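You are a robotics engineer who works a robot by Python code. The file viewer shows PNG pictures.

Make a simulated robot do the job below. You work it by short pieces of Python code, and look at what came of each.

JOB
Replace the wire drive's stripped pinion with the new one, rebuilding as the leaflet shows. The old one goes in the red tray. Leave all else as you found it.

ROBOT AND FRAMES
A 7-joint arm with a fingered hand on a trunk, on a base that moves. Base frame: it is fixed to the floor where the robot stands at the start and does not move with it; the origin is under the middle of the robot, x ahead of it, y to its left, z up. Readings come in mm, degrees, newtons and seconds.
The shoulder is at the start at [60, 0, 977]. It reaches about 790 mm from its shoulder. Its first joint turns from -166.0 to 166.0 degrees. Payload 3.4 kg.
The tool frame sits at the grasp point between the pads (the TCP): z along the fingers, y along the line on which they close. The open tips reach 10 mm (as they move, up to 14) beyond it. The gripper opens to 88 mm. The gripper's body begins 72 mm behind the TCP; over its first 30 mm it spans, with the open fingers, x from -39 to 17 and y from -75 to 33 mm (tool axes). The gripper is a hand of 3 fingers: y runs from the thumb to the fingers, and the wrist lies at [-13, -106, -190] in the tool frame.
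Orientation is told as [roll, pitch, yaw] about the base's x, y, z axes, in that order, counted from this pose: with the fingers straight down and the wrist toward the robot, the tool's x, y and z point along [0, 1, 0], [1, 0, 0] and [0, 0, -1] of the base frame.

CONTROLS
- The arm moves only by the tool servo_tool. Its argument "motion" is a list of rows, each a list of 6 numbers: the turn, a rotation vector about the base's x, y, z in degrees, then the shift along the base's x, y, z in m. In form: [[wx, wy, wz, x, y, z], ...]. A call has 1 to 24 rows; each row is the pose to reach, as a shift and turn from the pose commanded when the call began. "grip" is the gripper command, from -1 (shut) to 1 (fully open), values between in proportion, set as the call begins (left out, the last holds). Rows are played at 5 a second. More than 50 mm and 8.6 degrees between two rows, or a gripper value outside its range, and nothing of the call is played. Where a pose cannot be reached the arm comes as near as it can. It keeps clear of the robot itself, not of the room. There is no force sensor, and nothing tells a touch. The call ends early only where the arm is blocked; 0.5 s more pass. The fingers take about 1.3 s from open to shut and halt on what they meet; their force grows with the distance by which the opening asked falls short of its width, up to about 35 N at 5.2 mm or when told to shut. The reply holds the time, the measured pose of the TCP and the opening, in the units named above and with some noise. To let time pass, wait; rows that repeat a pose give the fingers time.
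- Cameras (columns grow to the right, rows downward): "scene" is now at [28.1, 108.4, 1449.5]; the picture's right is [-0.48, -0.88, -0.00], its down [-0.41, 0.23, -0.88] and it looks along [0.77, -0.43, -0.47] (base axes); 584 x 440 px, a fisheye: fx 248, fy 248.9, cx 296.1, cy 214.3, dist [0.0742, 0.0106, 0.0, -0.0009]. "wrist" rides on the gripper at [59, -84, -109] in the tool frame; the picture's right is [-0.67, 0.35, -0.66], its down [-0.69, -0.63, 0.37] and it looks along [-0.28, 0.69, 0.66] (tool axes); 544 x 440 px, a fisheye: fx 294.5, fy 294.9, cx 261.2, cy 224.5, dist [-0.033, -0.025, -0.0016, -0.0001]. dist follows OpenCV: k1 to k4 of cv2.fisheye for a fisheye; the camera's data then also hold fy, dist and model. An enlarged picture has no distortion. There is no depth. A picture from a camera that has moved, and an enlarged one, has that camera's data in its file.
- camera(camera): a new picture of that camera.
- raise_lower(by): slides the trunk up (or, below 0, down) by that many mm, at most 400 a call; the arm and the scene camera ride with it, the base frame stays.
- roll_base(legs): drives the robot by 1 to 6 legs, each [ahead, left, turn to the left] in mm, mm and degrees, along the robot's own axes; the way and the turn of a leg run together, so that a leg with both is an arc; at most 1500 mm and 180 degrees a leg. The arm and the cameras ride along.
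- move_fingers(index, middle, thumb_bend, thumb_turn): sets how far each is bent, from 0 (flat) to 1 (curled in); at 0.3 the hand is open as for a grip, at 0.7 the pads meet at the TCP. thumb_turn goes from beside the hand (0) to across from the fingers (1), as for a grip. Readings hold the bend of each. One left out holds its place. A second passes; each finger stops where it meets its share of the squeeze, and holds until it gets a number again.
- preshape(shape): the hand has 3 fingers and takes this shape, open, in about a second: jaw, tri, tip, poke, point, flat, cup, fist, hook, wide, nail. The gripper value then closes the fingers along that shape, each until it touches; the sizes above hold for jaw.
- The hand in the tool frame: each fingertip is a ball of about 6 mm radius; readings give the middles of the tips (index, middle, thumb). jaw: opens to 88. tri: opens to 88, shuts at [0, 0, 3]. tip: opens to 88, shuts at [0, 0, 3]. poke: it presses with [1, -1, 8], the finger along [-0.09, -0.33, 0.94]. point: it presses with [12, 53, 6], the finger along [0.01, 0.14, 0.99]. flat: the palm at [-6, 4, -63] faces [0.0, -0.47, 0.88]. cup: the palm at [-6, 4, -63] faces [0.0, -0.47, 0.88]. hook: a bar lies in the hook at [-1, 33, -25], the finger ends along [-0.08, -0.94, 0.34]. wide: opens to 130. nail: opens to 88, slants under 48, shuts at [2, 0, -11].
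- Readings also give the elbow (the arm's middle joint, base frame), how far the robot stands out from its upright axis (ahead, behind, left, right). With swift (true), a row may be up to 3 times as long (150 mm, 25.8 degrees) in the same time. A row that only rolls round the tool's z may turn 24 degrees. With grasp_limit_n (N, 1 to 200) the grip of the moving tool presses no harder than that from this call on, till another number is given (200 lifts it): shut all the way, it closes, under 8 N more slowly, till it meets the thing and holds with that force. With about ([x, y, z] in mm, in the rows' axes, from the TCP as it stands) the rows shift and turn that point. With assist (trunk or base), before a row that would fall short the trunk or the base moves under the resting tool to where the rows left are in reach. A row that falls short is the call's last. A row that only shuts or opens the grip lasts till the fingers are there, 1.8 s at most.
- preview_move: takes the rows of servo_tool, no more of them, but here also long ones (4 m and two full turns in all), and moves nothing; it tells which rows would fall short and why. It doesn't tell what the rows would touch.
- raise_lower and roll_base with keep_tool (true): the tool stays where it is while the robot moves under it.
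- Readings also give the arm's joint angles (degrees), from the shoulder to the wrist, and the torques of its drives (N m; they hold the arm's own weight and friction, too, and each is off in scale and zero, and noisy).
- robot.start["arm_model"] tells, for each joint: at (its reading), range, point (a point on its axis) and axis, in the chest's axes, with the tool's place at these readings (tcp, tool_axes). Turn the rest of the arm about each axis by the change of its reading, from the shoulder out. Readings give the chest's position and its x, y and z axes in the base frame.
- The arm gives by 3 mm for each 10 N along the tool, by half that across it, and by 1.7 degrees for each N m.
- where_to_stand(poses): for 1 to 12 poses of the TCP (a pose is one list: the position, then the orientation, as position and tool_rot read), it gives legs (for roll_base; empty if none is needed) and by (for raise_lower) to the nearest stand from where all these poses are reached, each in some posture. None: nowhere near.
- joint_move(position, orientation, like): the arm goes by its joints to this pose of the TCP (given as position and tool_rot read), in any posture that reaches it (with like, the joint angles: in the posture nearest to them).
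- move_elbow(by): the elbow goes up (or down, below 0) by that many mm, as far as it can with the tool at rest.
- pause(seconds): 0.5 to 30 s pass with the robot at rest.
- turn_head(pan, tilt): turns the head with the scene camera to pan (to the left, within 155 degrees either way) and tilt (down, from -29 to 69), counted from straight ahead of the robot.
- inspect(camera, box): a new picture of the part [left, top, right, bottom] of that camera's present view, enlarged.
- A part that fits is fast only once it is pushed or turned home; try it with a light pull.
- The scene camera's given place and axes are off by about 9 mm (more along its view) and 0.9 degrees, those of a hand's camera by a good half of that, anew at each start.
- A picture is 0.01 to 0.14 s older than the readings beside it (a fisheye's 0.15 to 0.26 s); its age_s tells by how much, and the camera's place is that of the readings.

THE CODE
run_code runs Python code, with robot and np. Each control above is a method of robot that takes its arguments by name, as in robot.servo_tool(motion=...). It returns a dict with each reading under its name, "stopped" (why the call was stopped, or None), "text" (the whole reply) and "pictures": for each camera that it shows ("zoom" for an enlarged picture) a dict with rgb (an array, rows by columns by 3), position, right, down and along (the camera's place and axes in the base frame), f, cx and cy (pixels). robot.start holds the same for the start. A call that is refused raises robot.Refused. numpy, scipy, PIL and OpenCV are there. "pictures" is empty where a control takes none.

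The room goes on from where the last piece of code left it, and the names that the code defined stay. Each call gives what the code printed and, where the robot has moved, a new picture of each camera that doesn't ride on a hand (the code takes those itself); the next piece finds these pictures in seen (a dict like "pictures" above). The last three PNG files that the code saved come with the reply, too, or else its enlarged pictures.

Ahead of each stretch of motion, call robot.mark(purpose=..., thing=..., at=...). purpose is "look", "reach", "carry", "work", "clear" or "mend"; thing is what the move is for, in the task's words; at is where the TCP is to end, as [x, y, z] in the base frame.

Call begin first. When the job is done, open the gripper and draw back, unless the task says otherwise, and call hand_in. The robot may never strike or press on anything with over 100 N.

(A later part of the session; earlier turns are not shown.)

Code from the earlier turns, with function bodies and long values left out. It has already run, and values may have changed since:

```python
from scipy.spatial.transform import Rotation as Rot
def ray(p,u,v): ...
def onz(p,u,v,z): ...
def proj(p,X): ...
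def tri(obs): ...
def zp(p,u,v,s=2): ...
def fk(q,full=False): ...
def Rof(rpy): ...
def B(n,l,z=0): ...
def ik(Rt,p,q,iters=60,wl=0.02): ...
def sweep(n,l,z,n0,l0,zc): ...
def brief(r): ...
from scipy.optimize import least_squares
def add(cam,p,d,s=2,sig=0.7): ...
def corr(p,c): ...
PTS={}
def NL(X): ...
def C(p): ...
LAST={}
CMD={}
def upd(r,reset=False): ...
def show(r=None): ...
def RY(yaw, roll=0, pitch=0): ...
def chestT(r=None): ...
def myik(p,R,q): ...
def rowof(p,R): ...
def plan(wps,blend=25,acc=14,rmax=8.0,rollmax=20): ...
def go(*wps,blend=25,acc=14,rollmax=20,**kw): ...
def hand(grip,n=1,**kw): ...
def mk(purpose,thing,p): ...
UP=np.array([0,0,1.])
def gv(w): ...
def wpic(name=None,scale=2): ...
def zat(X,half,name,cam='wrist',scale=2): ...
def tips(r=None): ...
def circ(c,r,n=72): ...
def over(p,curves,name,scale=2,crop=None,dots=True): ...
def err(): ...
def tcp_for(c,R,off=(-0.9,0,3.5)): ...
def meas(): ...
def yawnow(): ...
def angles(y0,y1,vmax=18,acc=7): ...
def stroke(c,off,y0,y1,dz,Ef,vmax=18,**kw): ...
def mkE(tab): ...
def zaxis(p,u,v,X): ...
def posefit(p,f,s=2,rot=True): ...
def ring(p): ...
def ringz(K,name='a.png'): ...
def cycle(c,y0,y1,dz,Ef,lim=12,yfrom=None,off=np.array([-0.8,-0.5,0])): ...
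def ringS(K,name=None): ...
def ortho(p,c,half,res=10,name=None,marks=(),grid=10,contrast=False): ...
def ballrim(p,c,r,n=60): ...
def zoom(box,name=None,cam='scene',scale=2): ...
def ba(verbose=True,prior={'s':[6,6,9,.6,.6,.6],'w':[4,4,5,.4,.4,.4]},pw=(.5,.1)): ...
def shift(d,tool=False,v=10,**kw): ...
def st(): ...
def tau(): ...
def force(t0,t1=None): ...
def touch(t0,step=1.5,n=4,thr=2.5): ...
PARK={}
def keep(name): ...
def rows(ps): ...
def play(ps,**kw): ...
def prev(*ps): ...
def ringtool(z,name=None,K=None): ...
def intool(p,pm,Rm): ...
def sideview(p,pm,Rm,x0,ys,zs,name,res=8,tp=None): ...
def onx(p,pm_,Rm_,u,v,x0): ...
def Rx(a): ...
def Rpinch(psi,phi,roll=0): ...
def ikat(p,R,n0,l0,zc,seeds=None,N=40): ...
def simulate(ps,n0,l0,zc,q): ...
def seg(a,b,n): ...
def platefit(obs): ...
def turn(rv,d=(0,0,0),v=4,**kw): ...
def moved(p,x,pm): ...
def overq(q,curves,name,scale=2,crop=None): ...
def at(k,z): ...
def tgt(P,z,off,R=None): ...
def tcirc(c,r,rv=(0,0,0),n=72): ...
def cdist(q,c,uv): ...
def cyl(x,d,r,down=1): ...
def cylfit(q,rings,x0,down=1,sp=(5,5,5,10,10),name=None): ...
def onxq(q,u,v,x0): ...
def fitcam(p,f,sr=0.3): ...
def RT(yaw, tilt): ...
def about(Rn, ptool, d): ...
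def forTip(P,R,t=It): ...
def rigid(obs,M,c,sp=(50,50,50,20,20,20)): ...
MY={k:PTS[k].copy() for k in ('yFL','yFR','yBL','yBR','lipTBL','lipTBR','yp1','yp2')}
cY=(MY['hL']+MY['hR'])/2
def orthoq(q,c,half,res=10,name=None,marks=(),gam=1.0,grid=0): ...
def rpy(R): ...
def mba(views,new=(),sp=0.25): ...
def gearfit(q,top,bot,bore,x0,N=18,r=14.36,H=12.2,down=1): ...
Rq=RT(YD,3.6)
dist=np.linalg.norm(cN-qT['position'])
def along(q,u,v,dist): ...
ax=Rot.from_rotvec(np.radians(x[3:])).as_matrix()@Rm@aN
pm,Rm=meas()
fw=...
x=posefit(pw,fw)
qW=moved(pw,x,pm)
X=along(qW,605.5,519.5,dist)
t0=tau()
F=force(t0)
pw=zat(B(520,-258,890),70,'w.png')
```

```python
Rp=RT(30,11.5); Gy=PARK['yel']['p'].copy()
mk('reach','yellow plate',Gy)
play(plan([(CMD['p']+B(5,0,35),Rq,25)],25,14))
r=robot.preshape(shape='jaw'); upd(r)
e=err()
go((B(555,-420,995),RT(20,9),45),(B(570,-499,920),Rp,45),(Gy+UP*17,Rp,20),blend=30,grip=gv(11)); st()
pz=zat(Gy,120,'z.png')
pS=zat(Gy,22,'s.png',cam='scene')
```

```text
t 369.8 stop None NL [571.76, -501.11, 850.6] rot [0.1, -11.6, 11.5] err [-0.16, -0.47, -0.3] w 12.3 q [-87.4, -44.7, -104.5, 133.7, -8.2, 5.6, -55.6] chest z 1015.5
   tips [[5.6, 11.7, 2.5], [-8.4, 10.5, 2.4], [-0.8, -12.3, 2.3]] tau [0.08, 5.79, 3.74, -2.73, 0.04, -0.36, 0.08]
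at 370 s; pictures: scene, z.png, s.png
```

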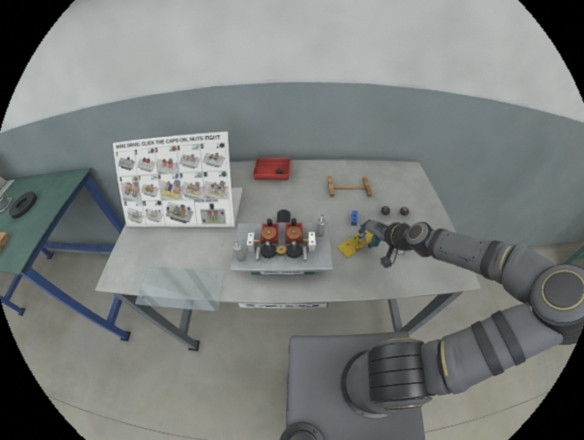

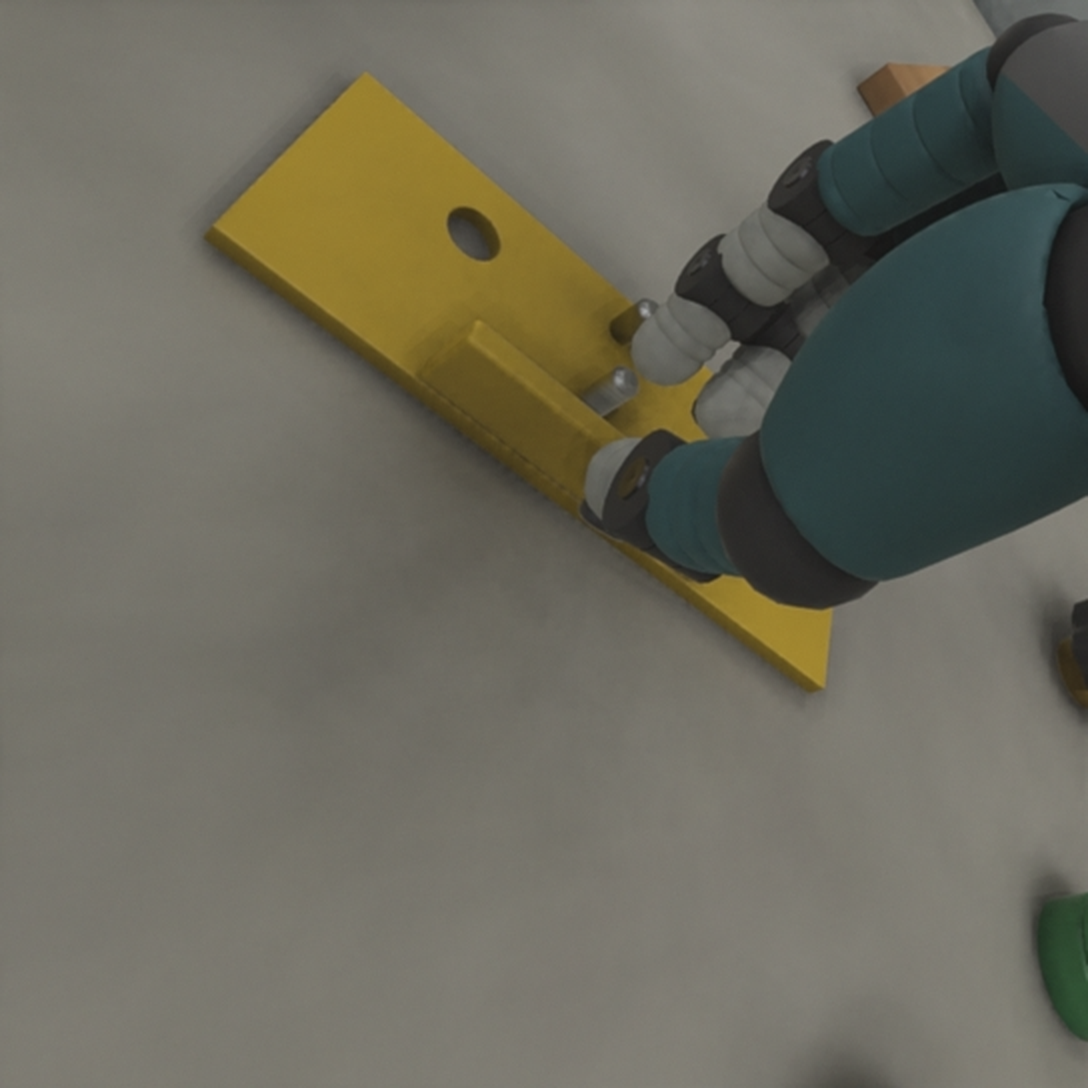

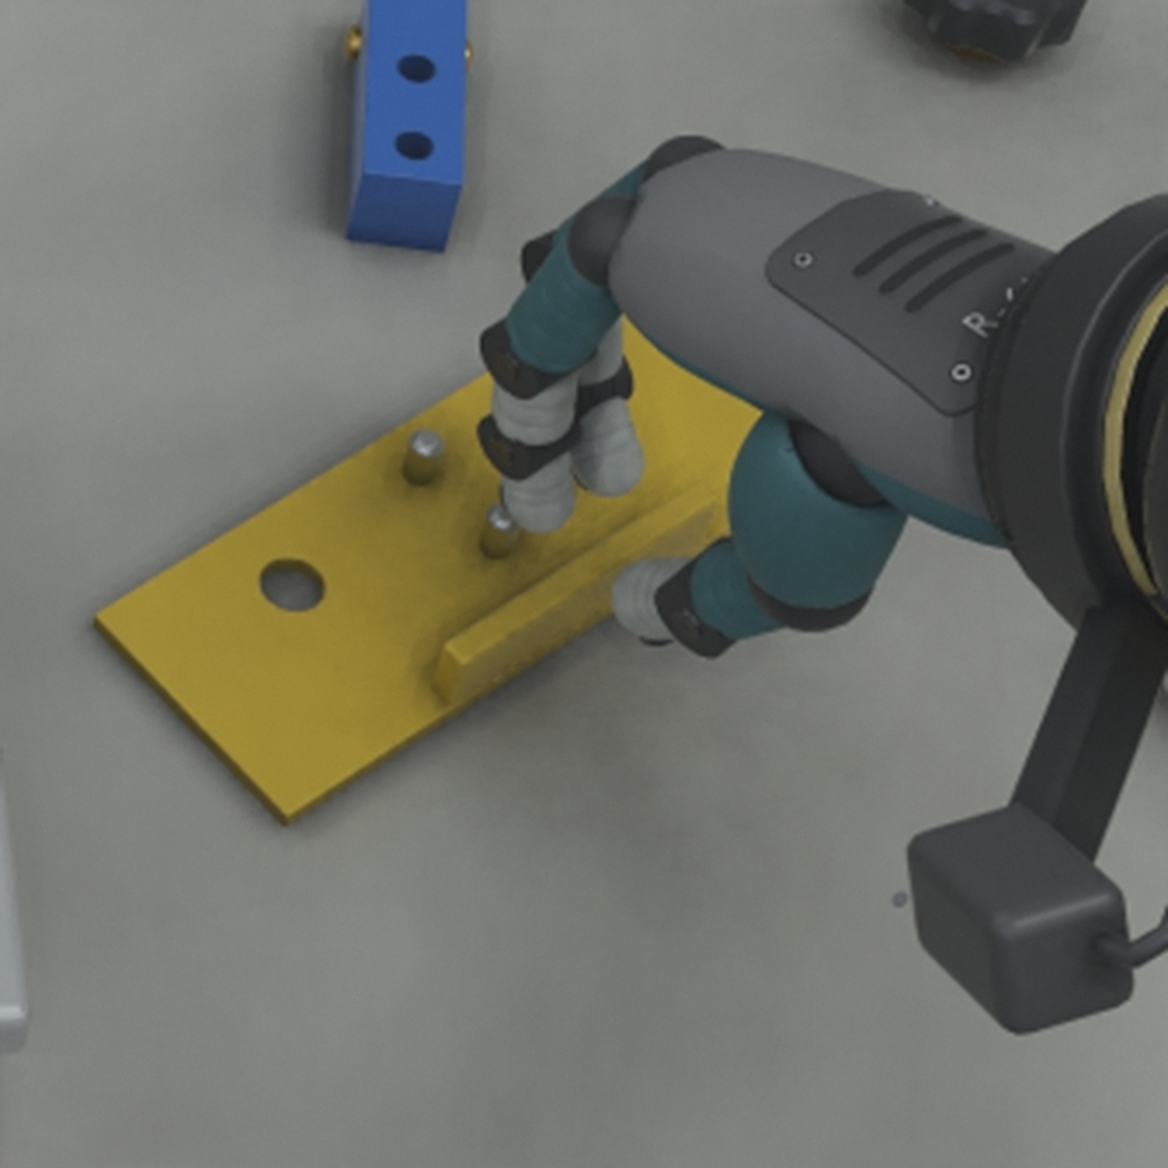

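```python
def rigid(obs,M,c,x0=(0,0,0,0,0,0),sp=(50,50,50,20,20,20)):
    x0=np.array(x0,float)
    def T(x,P): return c+B(*x[:3])+(np.array(P)-c)@Rot.from_rotvec(np.radians(B(*x[3:]))).as_matrix().T
    def res(x): return np.concatenate([(proj(q,T(x,[M[k] for k in f]))*2+.5-np.array(list(f.values()))).ravel() for q,f in obs]+[(x-x0)/np.array(sp)])
    s=least_squares(res,x0); sd=np.sqrt(np.diag(np.linalg.pinv(s.jac.T@s.jac)))
    print('shift',np.round(s.x[:3],2).tolist(),'rot(n,l,z)',np.round(s.x[3:],2).tolist(),'sd',np.round(sd,2).tolist(),'res',np.round(s.fun[:-6],1).tolist())
    return s.x,(lambda P:T(s.x,P))
pm,Rm=meas()
xy,T=rigid([(C(pz),{'yBL':(367,72),'yFL':(215,226),'yFR':(825,686),'hL':(473.5,233.5),'lipTBL':(483,320),'yp1':(624,376),'yp2':(648,307)})],MY,cY,x0=(80,-220,-75,0,0,30),sp=(50,50,50,.2,.2,20))
Gmodel=B(486.9,-257.3,907.8)   # TCP on the seated plate
print('grip point',NL(T(Gmodel)),'now',NL(pm))
```

```text
shift [81.81, -222.95, -76.4] rot(n,l,z) [-0.17, 0.16, 34.08] sd [0.21, 0.09, 0.2, 0.13, 0.16, 0.13] res [-1.9, 0.1, -0.6, 1.1, -2.9, -1.3, 1.0, -0.5, -1.8, -2.6, 2.8, 1.4, 3.8, 2.1]
grip point [ 573.9 -498.3  831.5] now [ 571.8 -501.1  850.6]
at 370 s; pictures: none, as the robot has not moved
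```

```python
Rp=RT(34.8,11.5); t0=tau(); p0=CMD['p'].copy(); d=B(573.2,-498.3,832.9)-pm
go((p0+np.r_[d[:2],-6],Rp,7),(p0+d,Rp,5),blend=2,grip=gv(9)); st(); F=force(t0); print(F)
p1=zat(meas()[0],120,'a.png')
assert F[2]<5
hand(-1,grasp_limit_n=25); st(); print(force(t0))
mk('carry','yellow plate',B(487,-257,908))
go((CMD['p']+UP*10,Rp,6),(CMD['p']+UP*45,Rp,20),blend=3); st()
pz=zat(meas()[0],120,'z.png')
```

```text
t 371.3 stop None NL [573.86, -498.84, 832.8] rot [0.0, -11.5, 16.4] err [0.5, -1.02, -0.4] w 8.0 q [-90.6, -49.9, -108.4, 131.2, -11.8, 7.6, -59.4] chest z 1015.5
   tips [[5.3, 11.0, 3.9], [-9.1, 10.3, 3.1], [0.1, -11.0, 3.6]] tau [0.36, 6.48, 4.39, -2.23, 0.16, -0.27, 0.09]
[ 2.4  0.3 -3.5]
t 373.2 stop None NL [572.78, -497.83, 833.3] rot [-0.1, -11.5, 16.3] err [-0.58, -0.0, 0.1] w 0.1 q [-90.6, -49.8, -108.4, 131.3, -11.8, 7.5, -59.3] chest z 1015.5
   tips [[4.8, 3.5, 4.6], [-9.0, 5.1, 2.6], [0.6, -6.9, 3.4]] tau [0.4, 6.93, 4.32, -2.35, 0.14, -0.2, 0.11]
[ 3.3  0.8 -4.4]
t 374.7 stop None NL [573.73, -497.51, 877.7] rot [-0.1, -11.5, 16.3] err [0.37, 0.31, -0.5] w 0.1 q [-84.2, -45.1, -98.8, 131.0, -8.9, 13.8, -56.2] chest z 1015.5
   tips [[4.5, 5.0, 4.0], [-8.3, 5.3, 4.2], [0.6, -6.9, 3.4]] tau [0.73, 5.51, 4.75, -3.39, 0.26, -0.25, 0.1]
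at 375 s; pictures: scene, a.png, z.png
```

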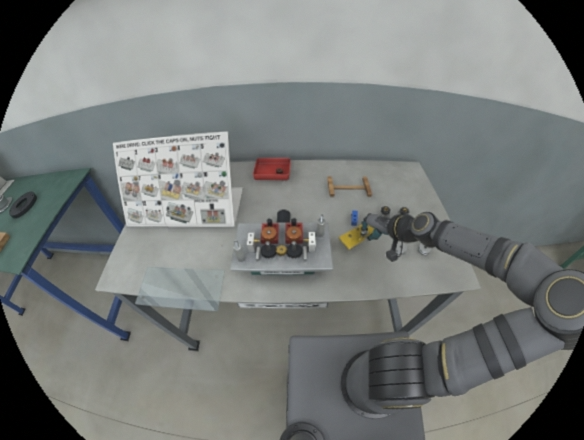

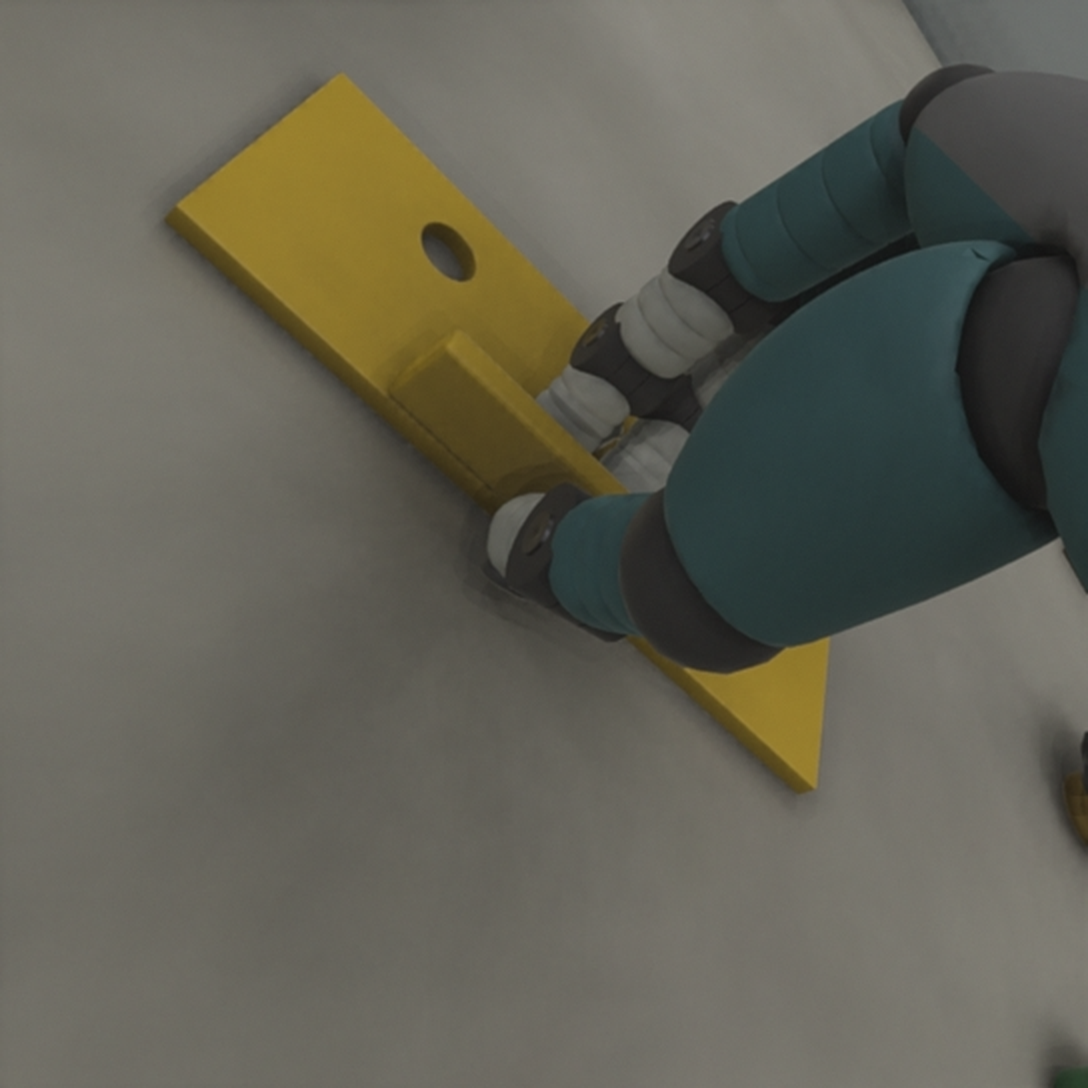

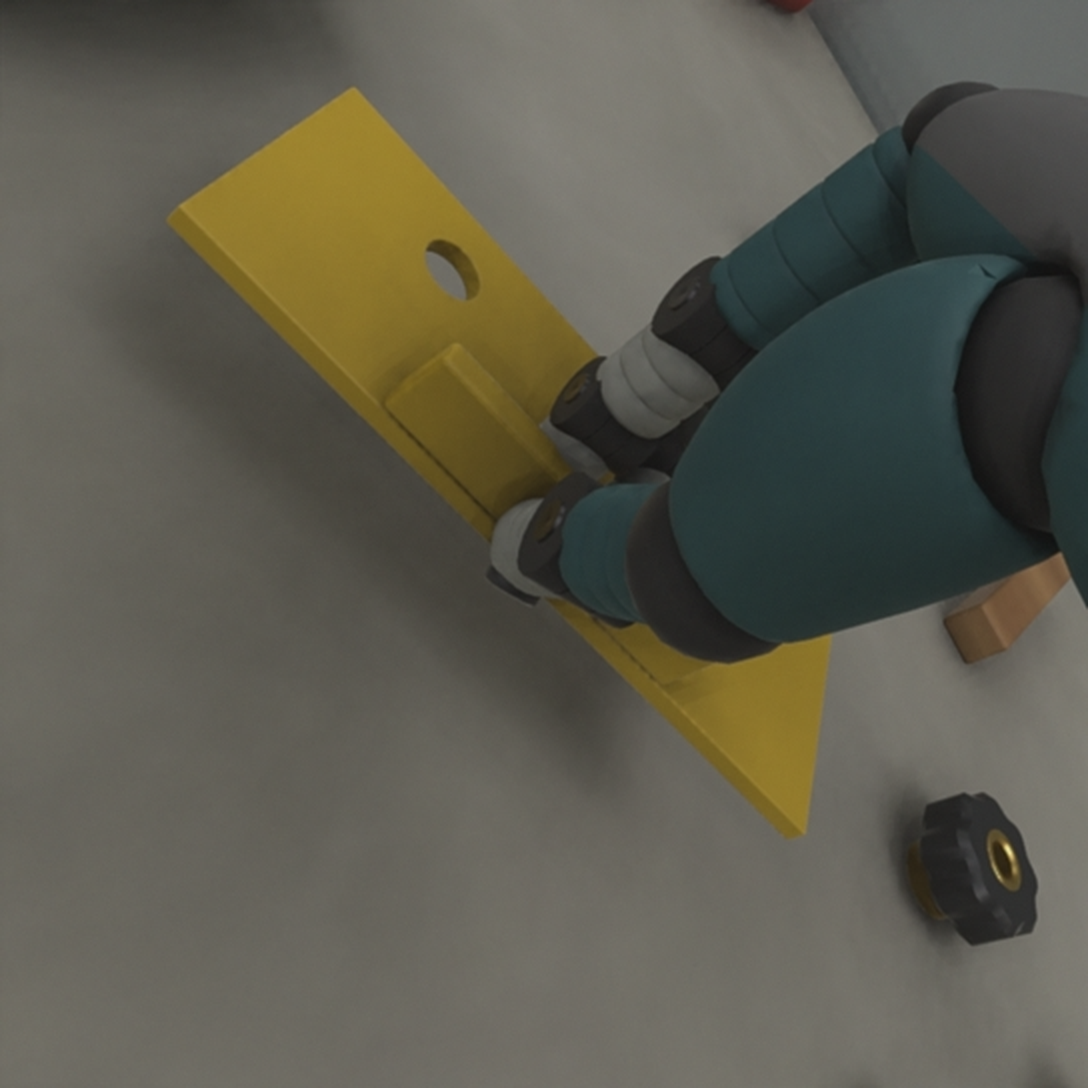

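```python
pm,Rm=meas()
xy,T=rigid([(C(pz),{'yBL':(355,87),'yFL':(180,207),'yFR':(806,832),'hL':(452.5,269.5),'lipTBL':(460,342)})],MY,cY,x0=(80,-220,-30,0,0,34))
def seatpose(x,c,pm,Rm):
    Rx_=Rot.from_rotvec(np.radians(B(*x[3:]))).as_matrix()
    return c+Rx_.T@(pm-c-B(*x[:3])),Rx_.T@Rm
Ps,Rs=seatpose(xy,cY,pm,Rm); print(NL(Ps),rpy(Rs))
W=[(B(570,-495,935),Rp,35),(B(555,-440,1002),RT(20,12),45),(B(507,-285,1002),RT(4,13),45),(Ps+B(3,0,70),Rs,35),(Ps+UP*40,Rs,15)]
ps=plan(W,30,14,rollmax=20)
out=simulate(ps+[(Ps+UP*20,Rs),(Ps,Rs)],128.3,-467.2,1016,np.array(LAST['joint angles'])); print([round(q[3]) for q,e in out],max(e for q,e in out))
```

```text
shift [81.74, -225.92, -29.98] rot(n,l,z) [0.77, 0.25, 31.44] sd [0.19, 0.1, 0.18, 0.14, 0.26, 0.14] res [-1.1, -0.0, -0.5, 1.4, -0.9, 0.5, 2.0, -0.0, 0.5, -1.8]
[ 488.9 -255.3  907.6] [ -0.9 -11.5 -15. ]
[131, 131, 131, 135, 137, 140, 141, 140, 137, 136, 137, 138, 139, 140, 142] 7.462061229053919e-13
at 375 s; pictures: none, as the robot has not moved
```

```python
mk('carry','yellow plate',Ps)
play(ps); st()
pz=zat(B(505,-255,925),130,'z.png')
pS=zat(B(510,-258,925),24,'s.png',cam='scene')
```

```text
t 379.0 stop None NL [488.54, -254.58, 948.2] rot [-0.7, -11.5, -14.8] err [-0.33, 0.76, 0.57] w 0.1 q [22.2, -28.2, 65.5, 138.4, -22.7, 18.6, 64.3] chest z 1015.6
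   tips [[4.5, 5.0, 4.0], [-8.3, 5.3, 4.2], [-0.3, -5.7, 3.5]] tau [0.21, 1.38, -2.52, -4.67, -0.08, -0.24, 0.05]
at 379 s; pictures: scene, z.png, s.png
```

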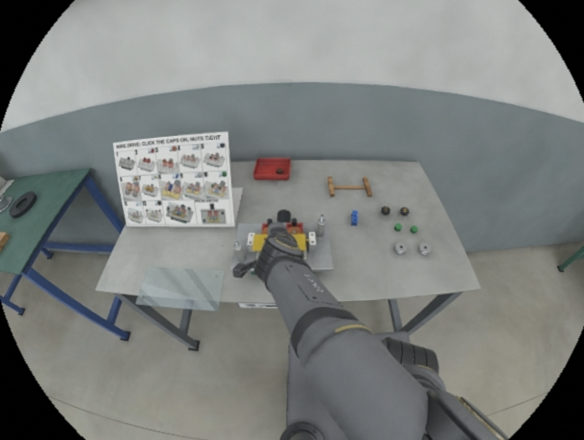

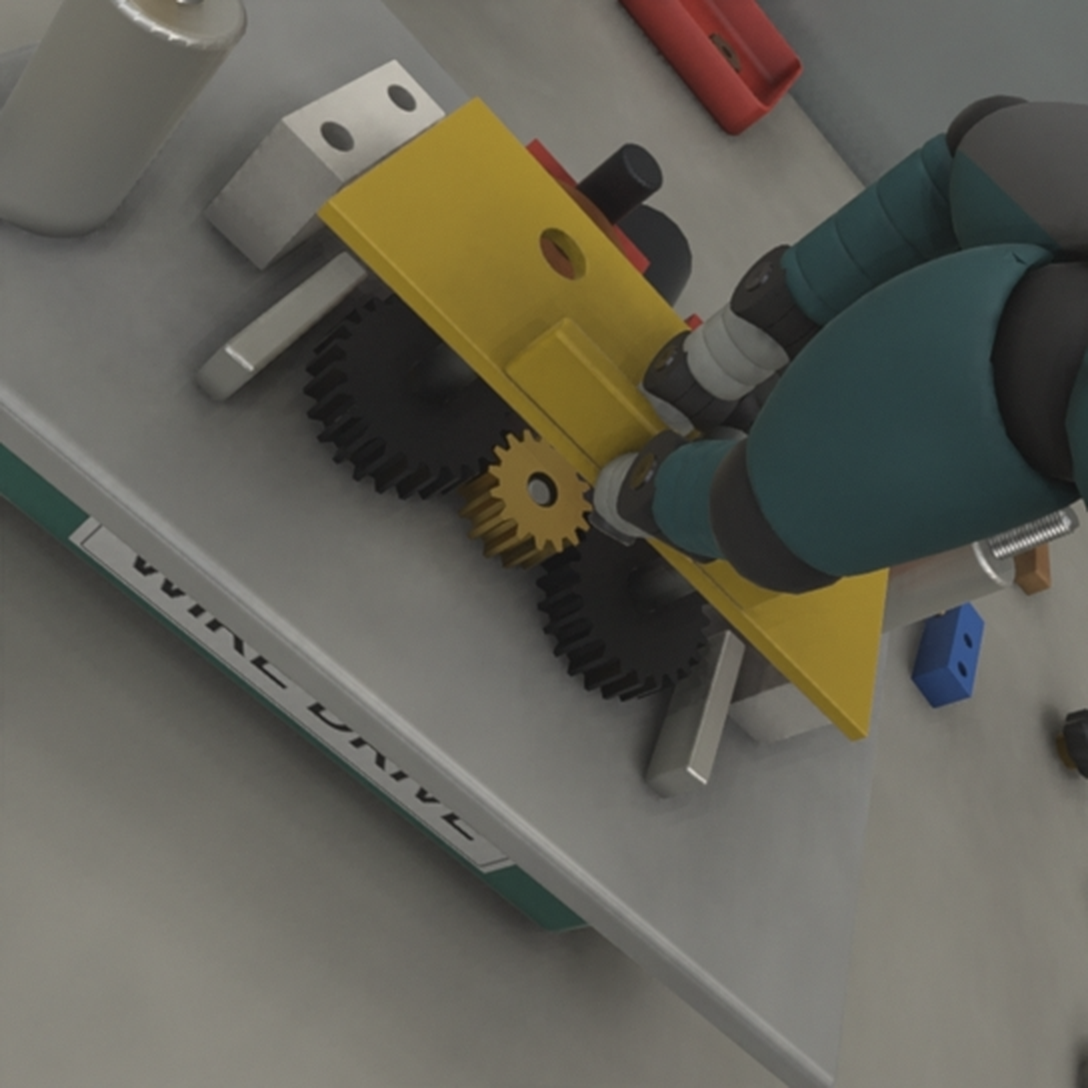

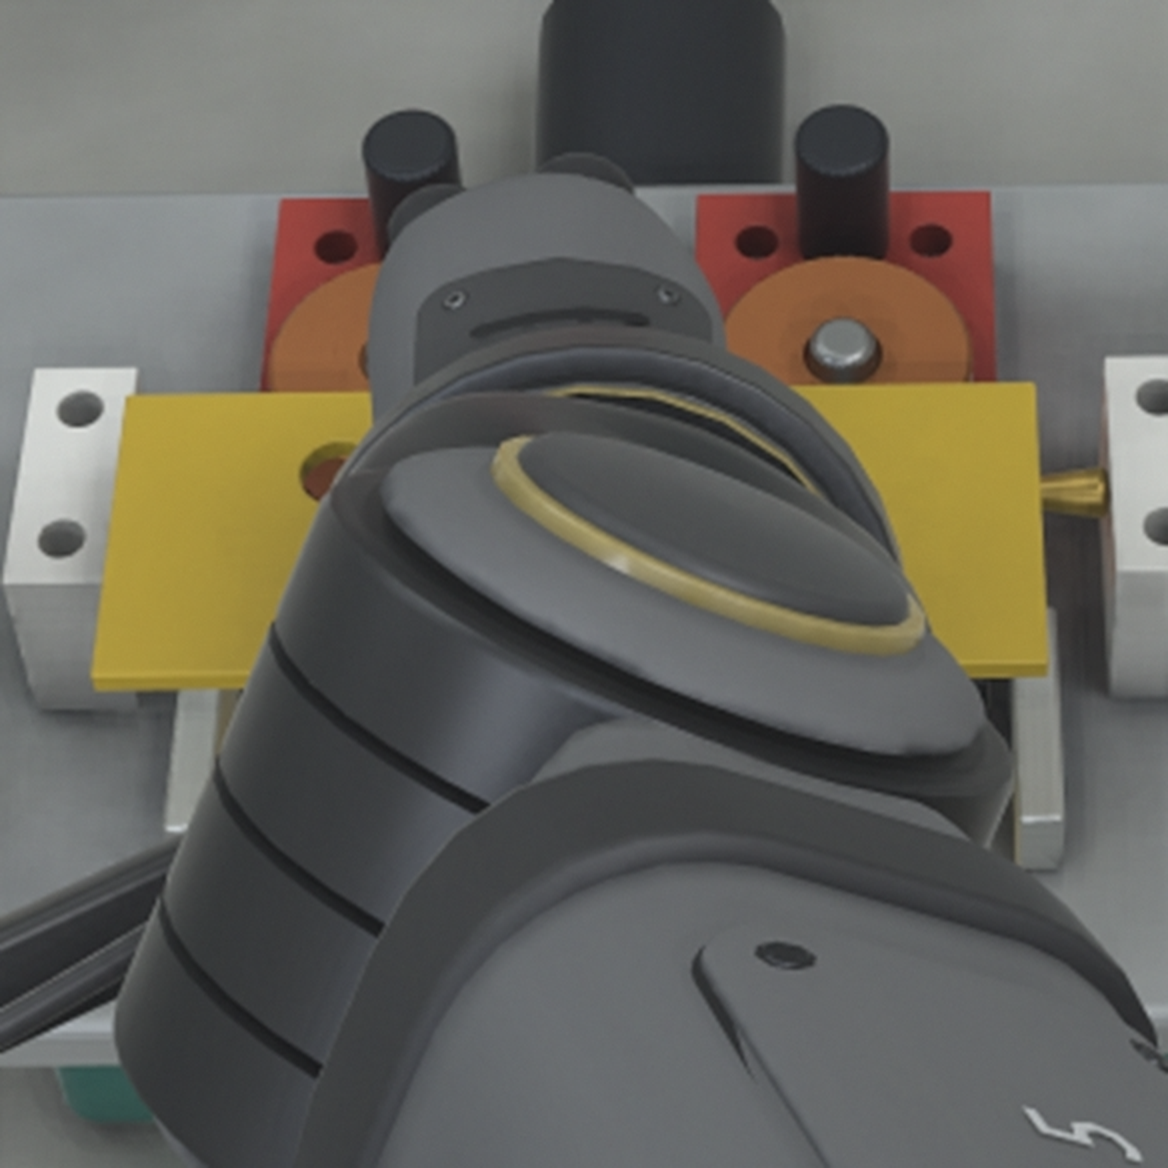

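```python
PTS['railLFL']=B(489.6,-192.6,893)
qW,s_=fitcam(pz,{'wL1':(337.5,136),'wL2':(402,97.5),'pp':(541,489),'railRFR':(706,782),'s2':(1071,519)}); print(NL(s_.x[:3]),np.round(s_.fun,1))
qS,s_=fitcam(pS,{'wL1':(61,538),'wL2':(80,409),'rLL':(335,246),'rRR':(931,240),'rRL':(756,242),'rBR':(990,191),'pR':(843,341),'wRFL':(1114,572),'railRFR':(1060,818)}); print(NL(s_.x[:3]),np.round(s_.fun,1))
fYw={'yBL':(477,97),'yFL':(328,202),'yFR':(867,735),'hL':(563,253.5),'lipTBL':(569,317)}
fYs={'yBL':(127,396),'yBR':(1035,382),'yFL':(93,676),'yFR':(1047,663)}
xy,T=rigid([(qW,fYw),(qS,fYs)],MY,cY,x0=(0,0,40,0,0,0))
rigid([(qS,fYs)],MY,cY,x0=(0,0,40,0,0,0)); rigid([(qW,fYw)],MY,cY,x0=(0,0,40,0,0,0))
print([NL(T(MY[k])-MY[k]) for k in ('hL','hR')])
```

```text
[-1.  -0.3 -1.1] [ 0.7 -0.3  0.3 -0.  -0.9  1.3 -0.5 -0.   0.4 -1.   0.1 -0.1 -0.  -0.4  0.  -0.4]
[-0.2 -0.1  0.2] [-0.2 -0.  -0.4 -0.1  0.6 -0.1 -0.5 -0.4  0.2 -0.4 -0.1  0.8 -0.8  0.9  1.2 -0.2 -0.1 -0.5  0.3  0.3  0.4 -0.1  0.   0.1]
shift [1.74, 3.6, 41.35] rot(n,l,z) [-0.04, -0.3, 0.37] sd [0.14, 0.05, 0.17, 0.13, 0.19, 0.1] res [0.6, 0.9, 0.9, 0.7, -1.2, 0.2, 1.3, 0.7, 0.8, -2.1, 0.6, -0.2, -0.6, -0.2, -0.6, 2.3, -0.9, -0.3]
shift [1.64, 3.51, 41.53] rot(n,l,z) [0.25, 0.05, 0.48] sd [0.4, 0.09, 0.55, 0.26, 0.3, 0.17] res [0.5, -0.8, -0.3, 0.6, -0.4, 0.8, 0.2, -0.7]
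shift [1.41, 3.75, 41.65] rot(n,l,z) [0.01, -0.44, 0.58] sd [0.24, 0.09, 0.21, 0.17, 0.28, 0.17] res [-0.4, -0.2, -0.5, 1.1, -0.6, 0.3, 1.0, 0.3, 0.5, -1.5]
[array([ 1.5,  3.6, 41.3]), array([ 2. ,  3.6, 41.4])]
at 379 s; pictures: none, as the robot has not moved
```

```python
def correct(x,c,dz,rot=(1,1,1)):
    """new commanded pose that undoes the fitted offset x of a held part (centre c when seated), leaving it dz above the seat"""
    Rc=Rot.from_rotvec(-np.radians(B(*(np.array(x[3:])*rot)))).as_matrix(); pm,Rm=meas(); cn=c+B(*x[:3])
    pn=c+UP*dz+Rc@(pm-cn)
    return CMD['p']+pn-pm,Rc@CMD['R']
Pn_,Rn_=correct(xy,cY,32.3,(0,0,1))
go((np.r_[Pn_[:2],CMD['p'][2]-4],Rn_,5),(Pn_,Rn_,4),blend=1.5); st()
pz=zat(B(505,-255,920),130,'z.png')
pS=zat(B(510,-258,925),24,'s.png',cam='scene')
```

```text
t 380.1 stop None NL [487.87, -258.91, 938.5] rot [-0.8, -11.5, -15.3] err [0.74, -0.18, -0.09] w 0.1 q [23.0, -28.3, 66.7, 140.1, -25.7, 17.2, 68.3] chest z 1017.7
   tips [[4.5, 5.0, 4.0], [-8.3, 5.3, 4.2], [-0.3, -5.7, 3.5]] tau [0.53, 0.95, -2.45, -4.34, -0.2, -0.33, 0.12]
at 380 s; pictures: scene, z.png, s.png
```

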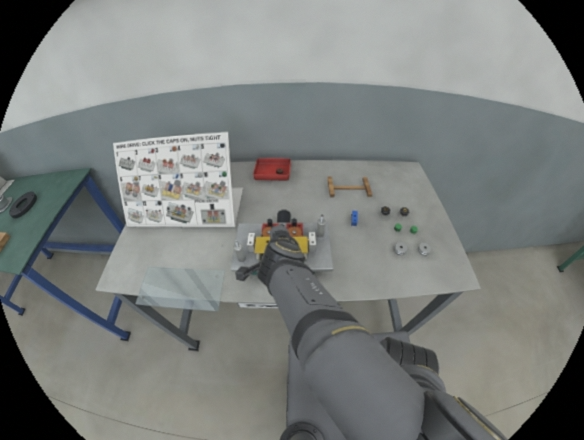

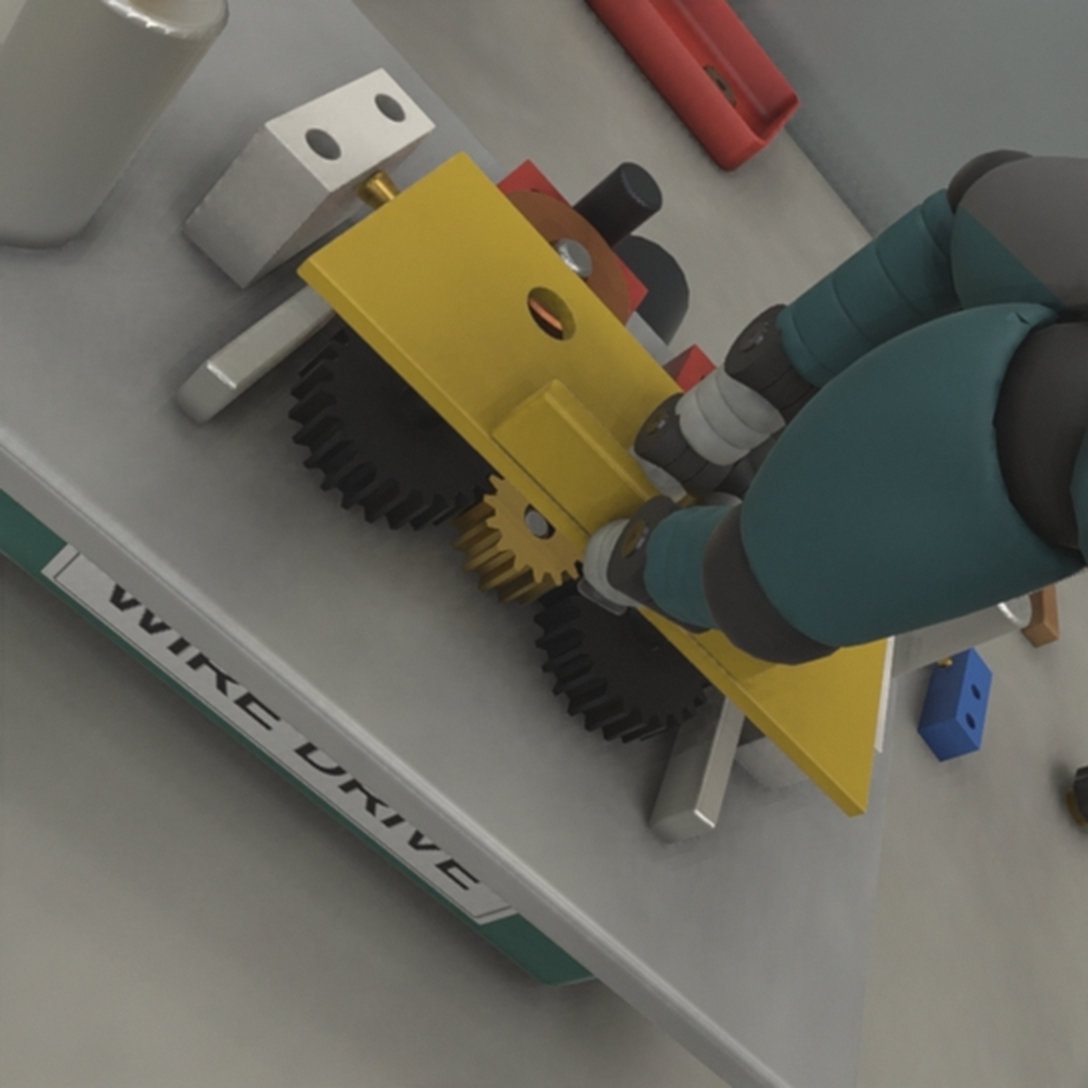

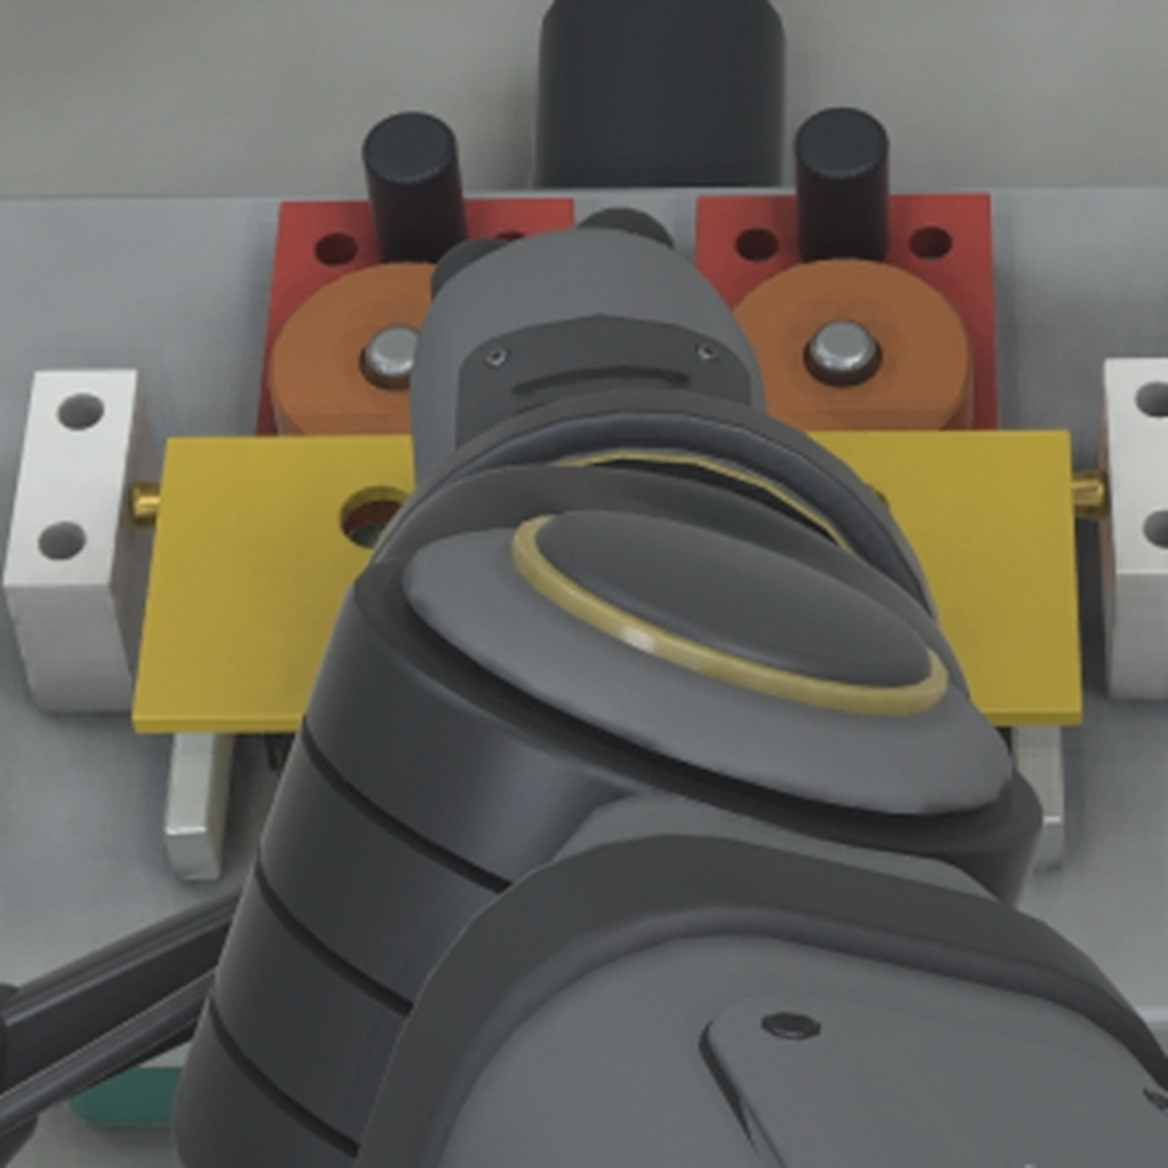

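```python
qW,s_=fitcam(pz,{'wL1':(323,144),'wL2':(390,107.5),'pp':(537,521),'railRFR':(714,824),'pL':(576,255)}); print(NL(s_.x[:3]),np.round(s_.fun,1))
qS,s_=fitcam(pS,{'wL1':(61,540),'wL2':(80,411.5),'rLL':(335,249),'rRR':(931,243),'rRL':(756,244.5),'rBR':(990,194),'pR':(843,343),'wRFL':(1114,574),'railRFR':(1060,820)}); print(NL(s_.x[:3]),np.round(s_.fun,1))
fYw={'yBL':(463,152),'yFL':(307,260),'yFR':(866,810),'hL':(551.5,313.5),'lipTBL':(557,379)}
fYs={'yBL':(168,438),'yBR':(1069,430),'yFL':(133,718),'yFR':(1081,710)}
xy,T=rigid([(qW,fYw),(qS,fYs)],MY,cY,x0=(0,0,32,0,0,0))
print([NL(T(MY[k])-MY[k]) for k in ('hL','hR')])
```

```text
[0.2 0.1 0.9] [ 0.3 -0.4 -0.1 -0.3 -0.   0.5 -0.1 -0.2 -0.1  0.6  0.4 -0.  -0.2  0.1  0.   0.3]
[-0.  -0.1 -0. ] [-0.1  0.1 -0.3 -0.2  0.6 -0.2 -0.5 -0.6  0.2 -0.3 -0.2  0.7 -0.8  1.1  1.1 -0.1 -0.1 -0.4  0.2 -0.   0.3 -0.  -0.  -0. ]
shift [-0.38, -1.52, 33.75] rot(n,l,z) [-0.01, -0.35, -0.05] sd [0.14, 0.05, 0.17, 0.12, 0.19, 0.1] res [-0.9, -0.5, 1.1, 0.7, -0.7, -0.5, 0.8, -0.5, 0.7, -2.8, 1.0, -0.1, 0.4, -0.3, 0.6, 2.4, -0.6, 1.1]
[array([-0.4, -1.5, 33.7]), array([-0.4, -1.5, 33.8])]
at 380 s; pictures: none, as the robot has not moved
```

```python
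t0=tau()
shift((0.3,1.1,-2.5),v=3); st(); print(force(t0))
pS=zat(B(510,-258,925),24,'s.png',cam='scene')
pz=zat(B(515,-225,925),40,'z.png')
```

```text
t 380.6 stop None NL [488.38, -256.95, 936.1] rot [-0.8, -11.5, -15.3] err [0.95, 0.68, 0.01] w 0.1 q [24.3, -28.4, 68.3, 140.0, -25.8, 16.9, 69.0] chest z 1017.7
   tips [[4.5, 5.0, 4.0], [-8.3, 5.3, 4.2], [-0.3, -5.7, 3.5]] tau [0.81, 1.15, -2.29, -4.73, -0.17, -0.33, 0.12]
[-0.3 -0.2 -0.1]
at 381 s; pictures: scene, s.png, z.png
```

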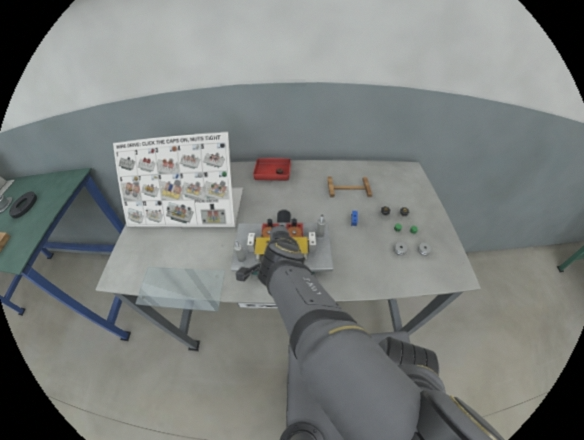

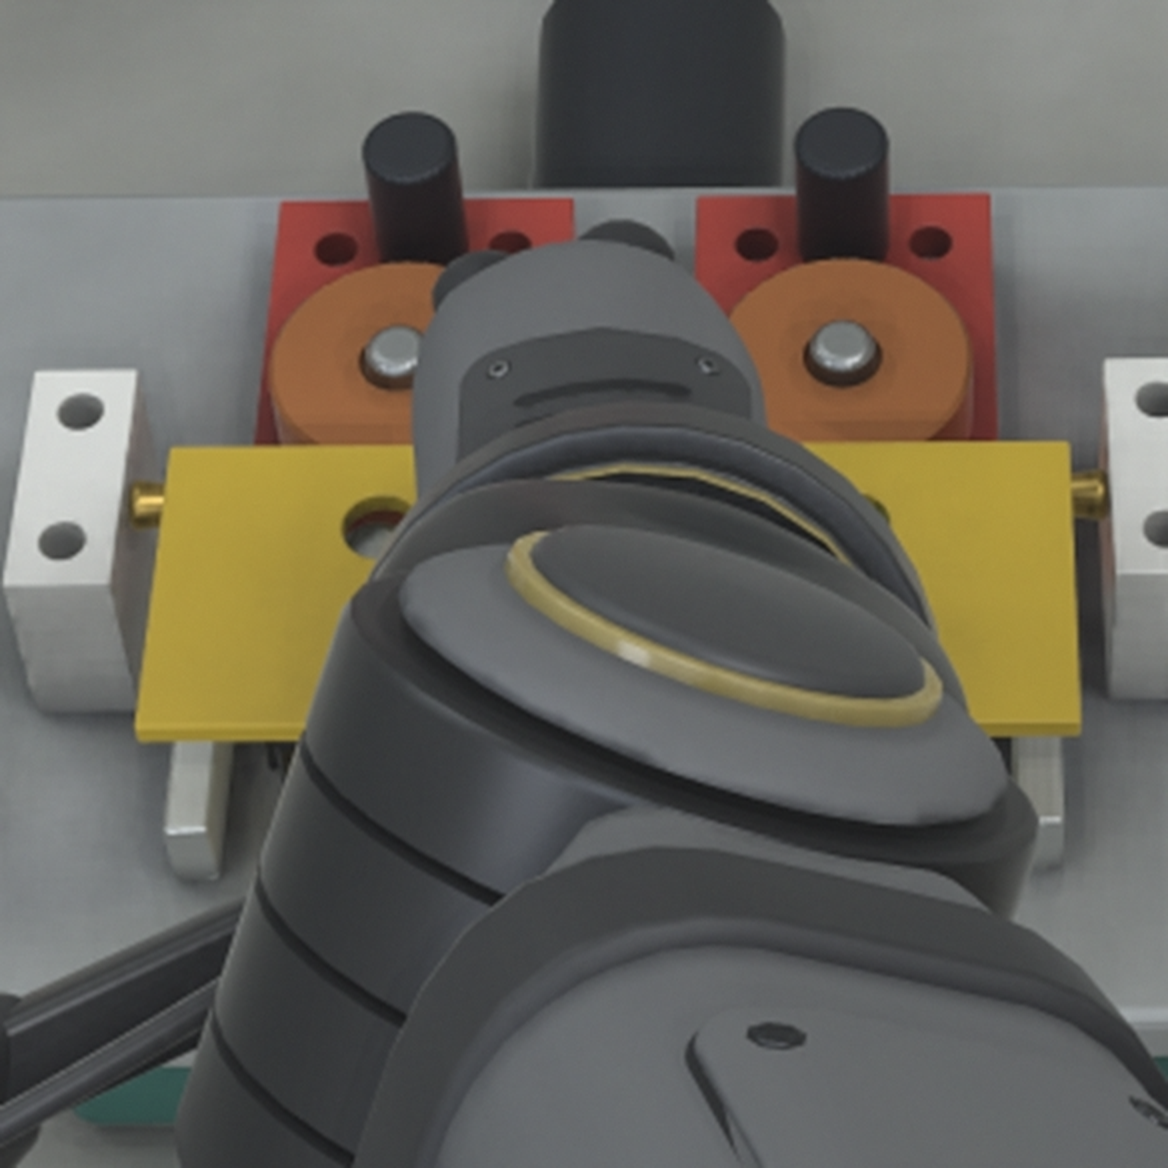

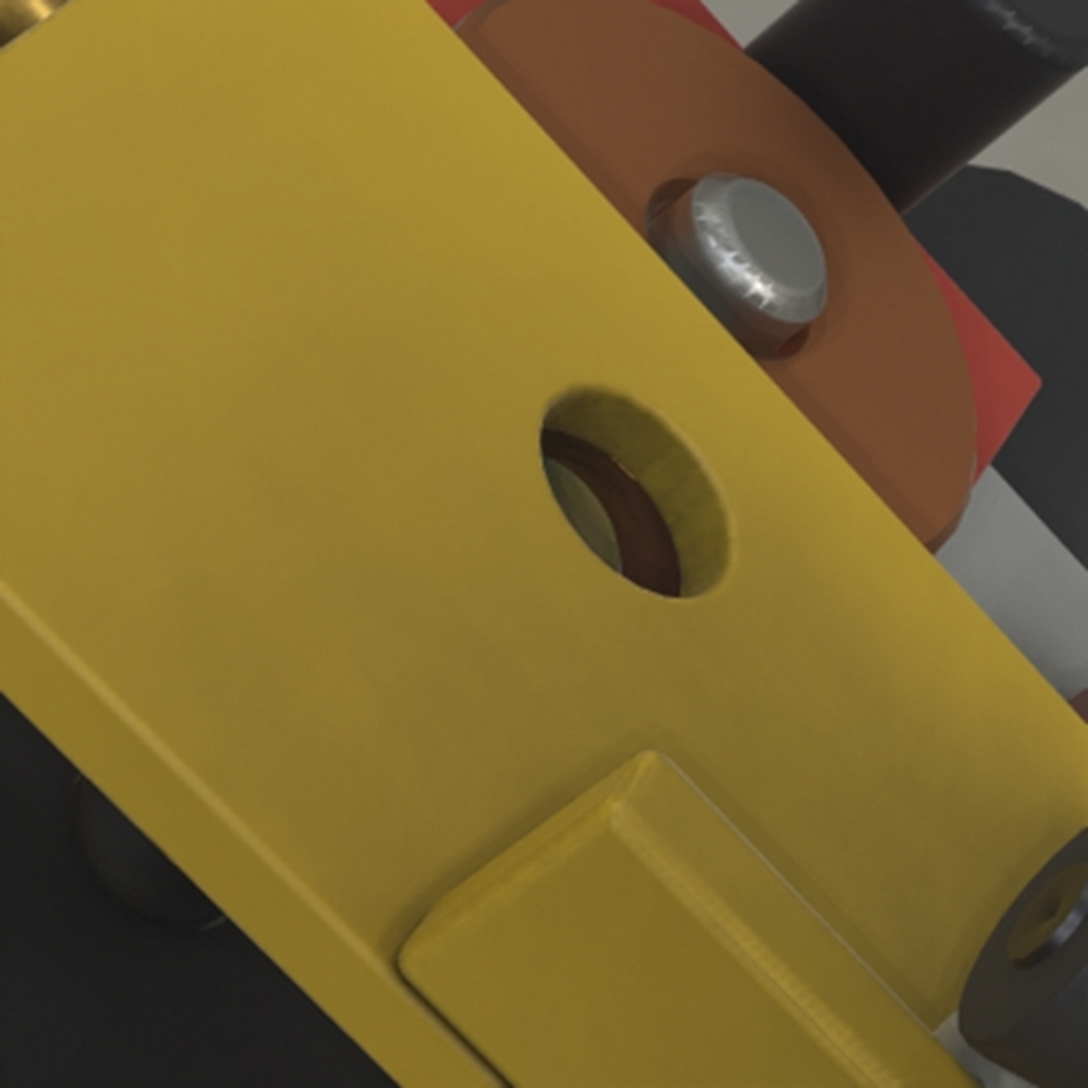

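```python
qS,s_=fitcam(pS,{'wL1':(61,540),'wL2':(80,411.5),'rLL':(335,249),'rRR':(931,243),'rRL':(756,244.5),'rBR':(990,194),'pR':(843,343),'wRFL':(1114,574),'railRFR':(1060,820)})
xy,T=rigid([(qS,{'yBL':(170,448),'yBR':(1068,441),'yFL':(136,727),'yFR':(1080,722)})],MY,cY,x0=(0,0,31.2,0,-.3,0),sp=(50,50,.3,.3,.3,20))
dl=float(np.clip(-xy[1]*0.7,-1,1)); dn=float(np.clip(-xy[0]*0.7,-1,1))
go((CMD['p']+B(dn,dl,-1.5),Rn_,2),(CMD['p']+B(dn,dl,-8),Rn_,2.5),blend=.5); st(); print(force(t0))
pS=zat(B(510,-258,925),24,'s.png',cam='scene')
pz=zat(B(505,-255,920),130,'z.png')
```

```text
shift [-0.3, -1.46, 31.17] rot(n,l,z) [0.29, -0.1, -0.02] sd [0.2, 0.08, 0.26, 0.2, 0.21, 0.13] res [0.6, -1.0, 0.4, 0.2, -0.5, 1.3, -0.5, -0.6]
t 381.9 stop None NL [487.84, -257.86, 928.4] rot [-0.8, -11.5, -15.3] err [0.2, -1.24, 0.31] w 0.1 q [25.6, -26.9, 70.3, 140.5, -33.1, 16.2, 76.5] chest z 1016.7
   tips [[4.5, 5.0, 4.0], [-8.3, 5.3, 4.2], [-0.3, -5.7, 3.5]] tau [0.79, 1.3, -2.17, -4.61, -0.22, -0.24, 0.12]
[ 0.2  0.1 -0.2]
at 382 s; pictures: scene, s.png, z.png
```

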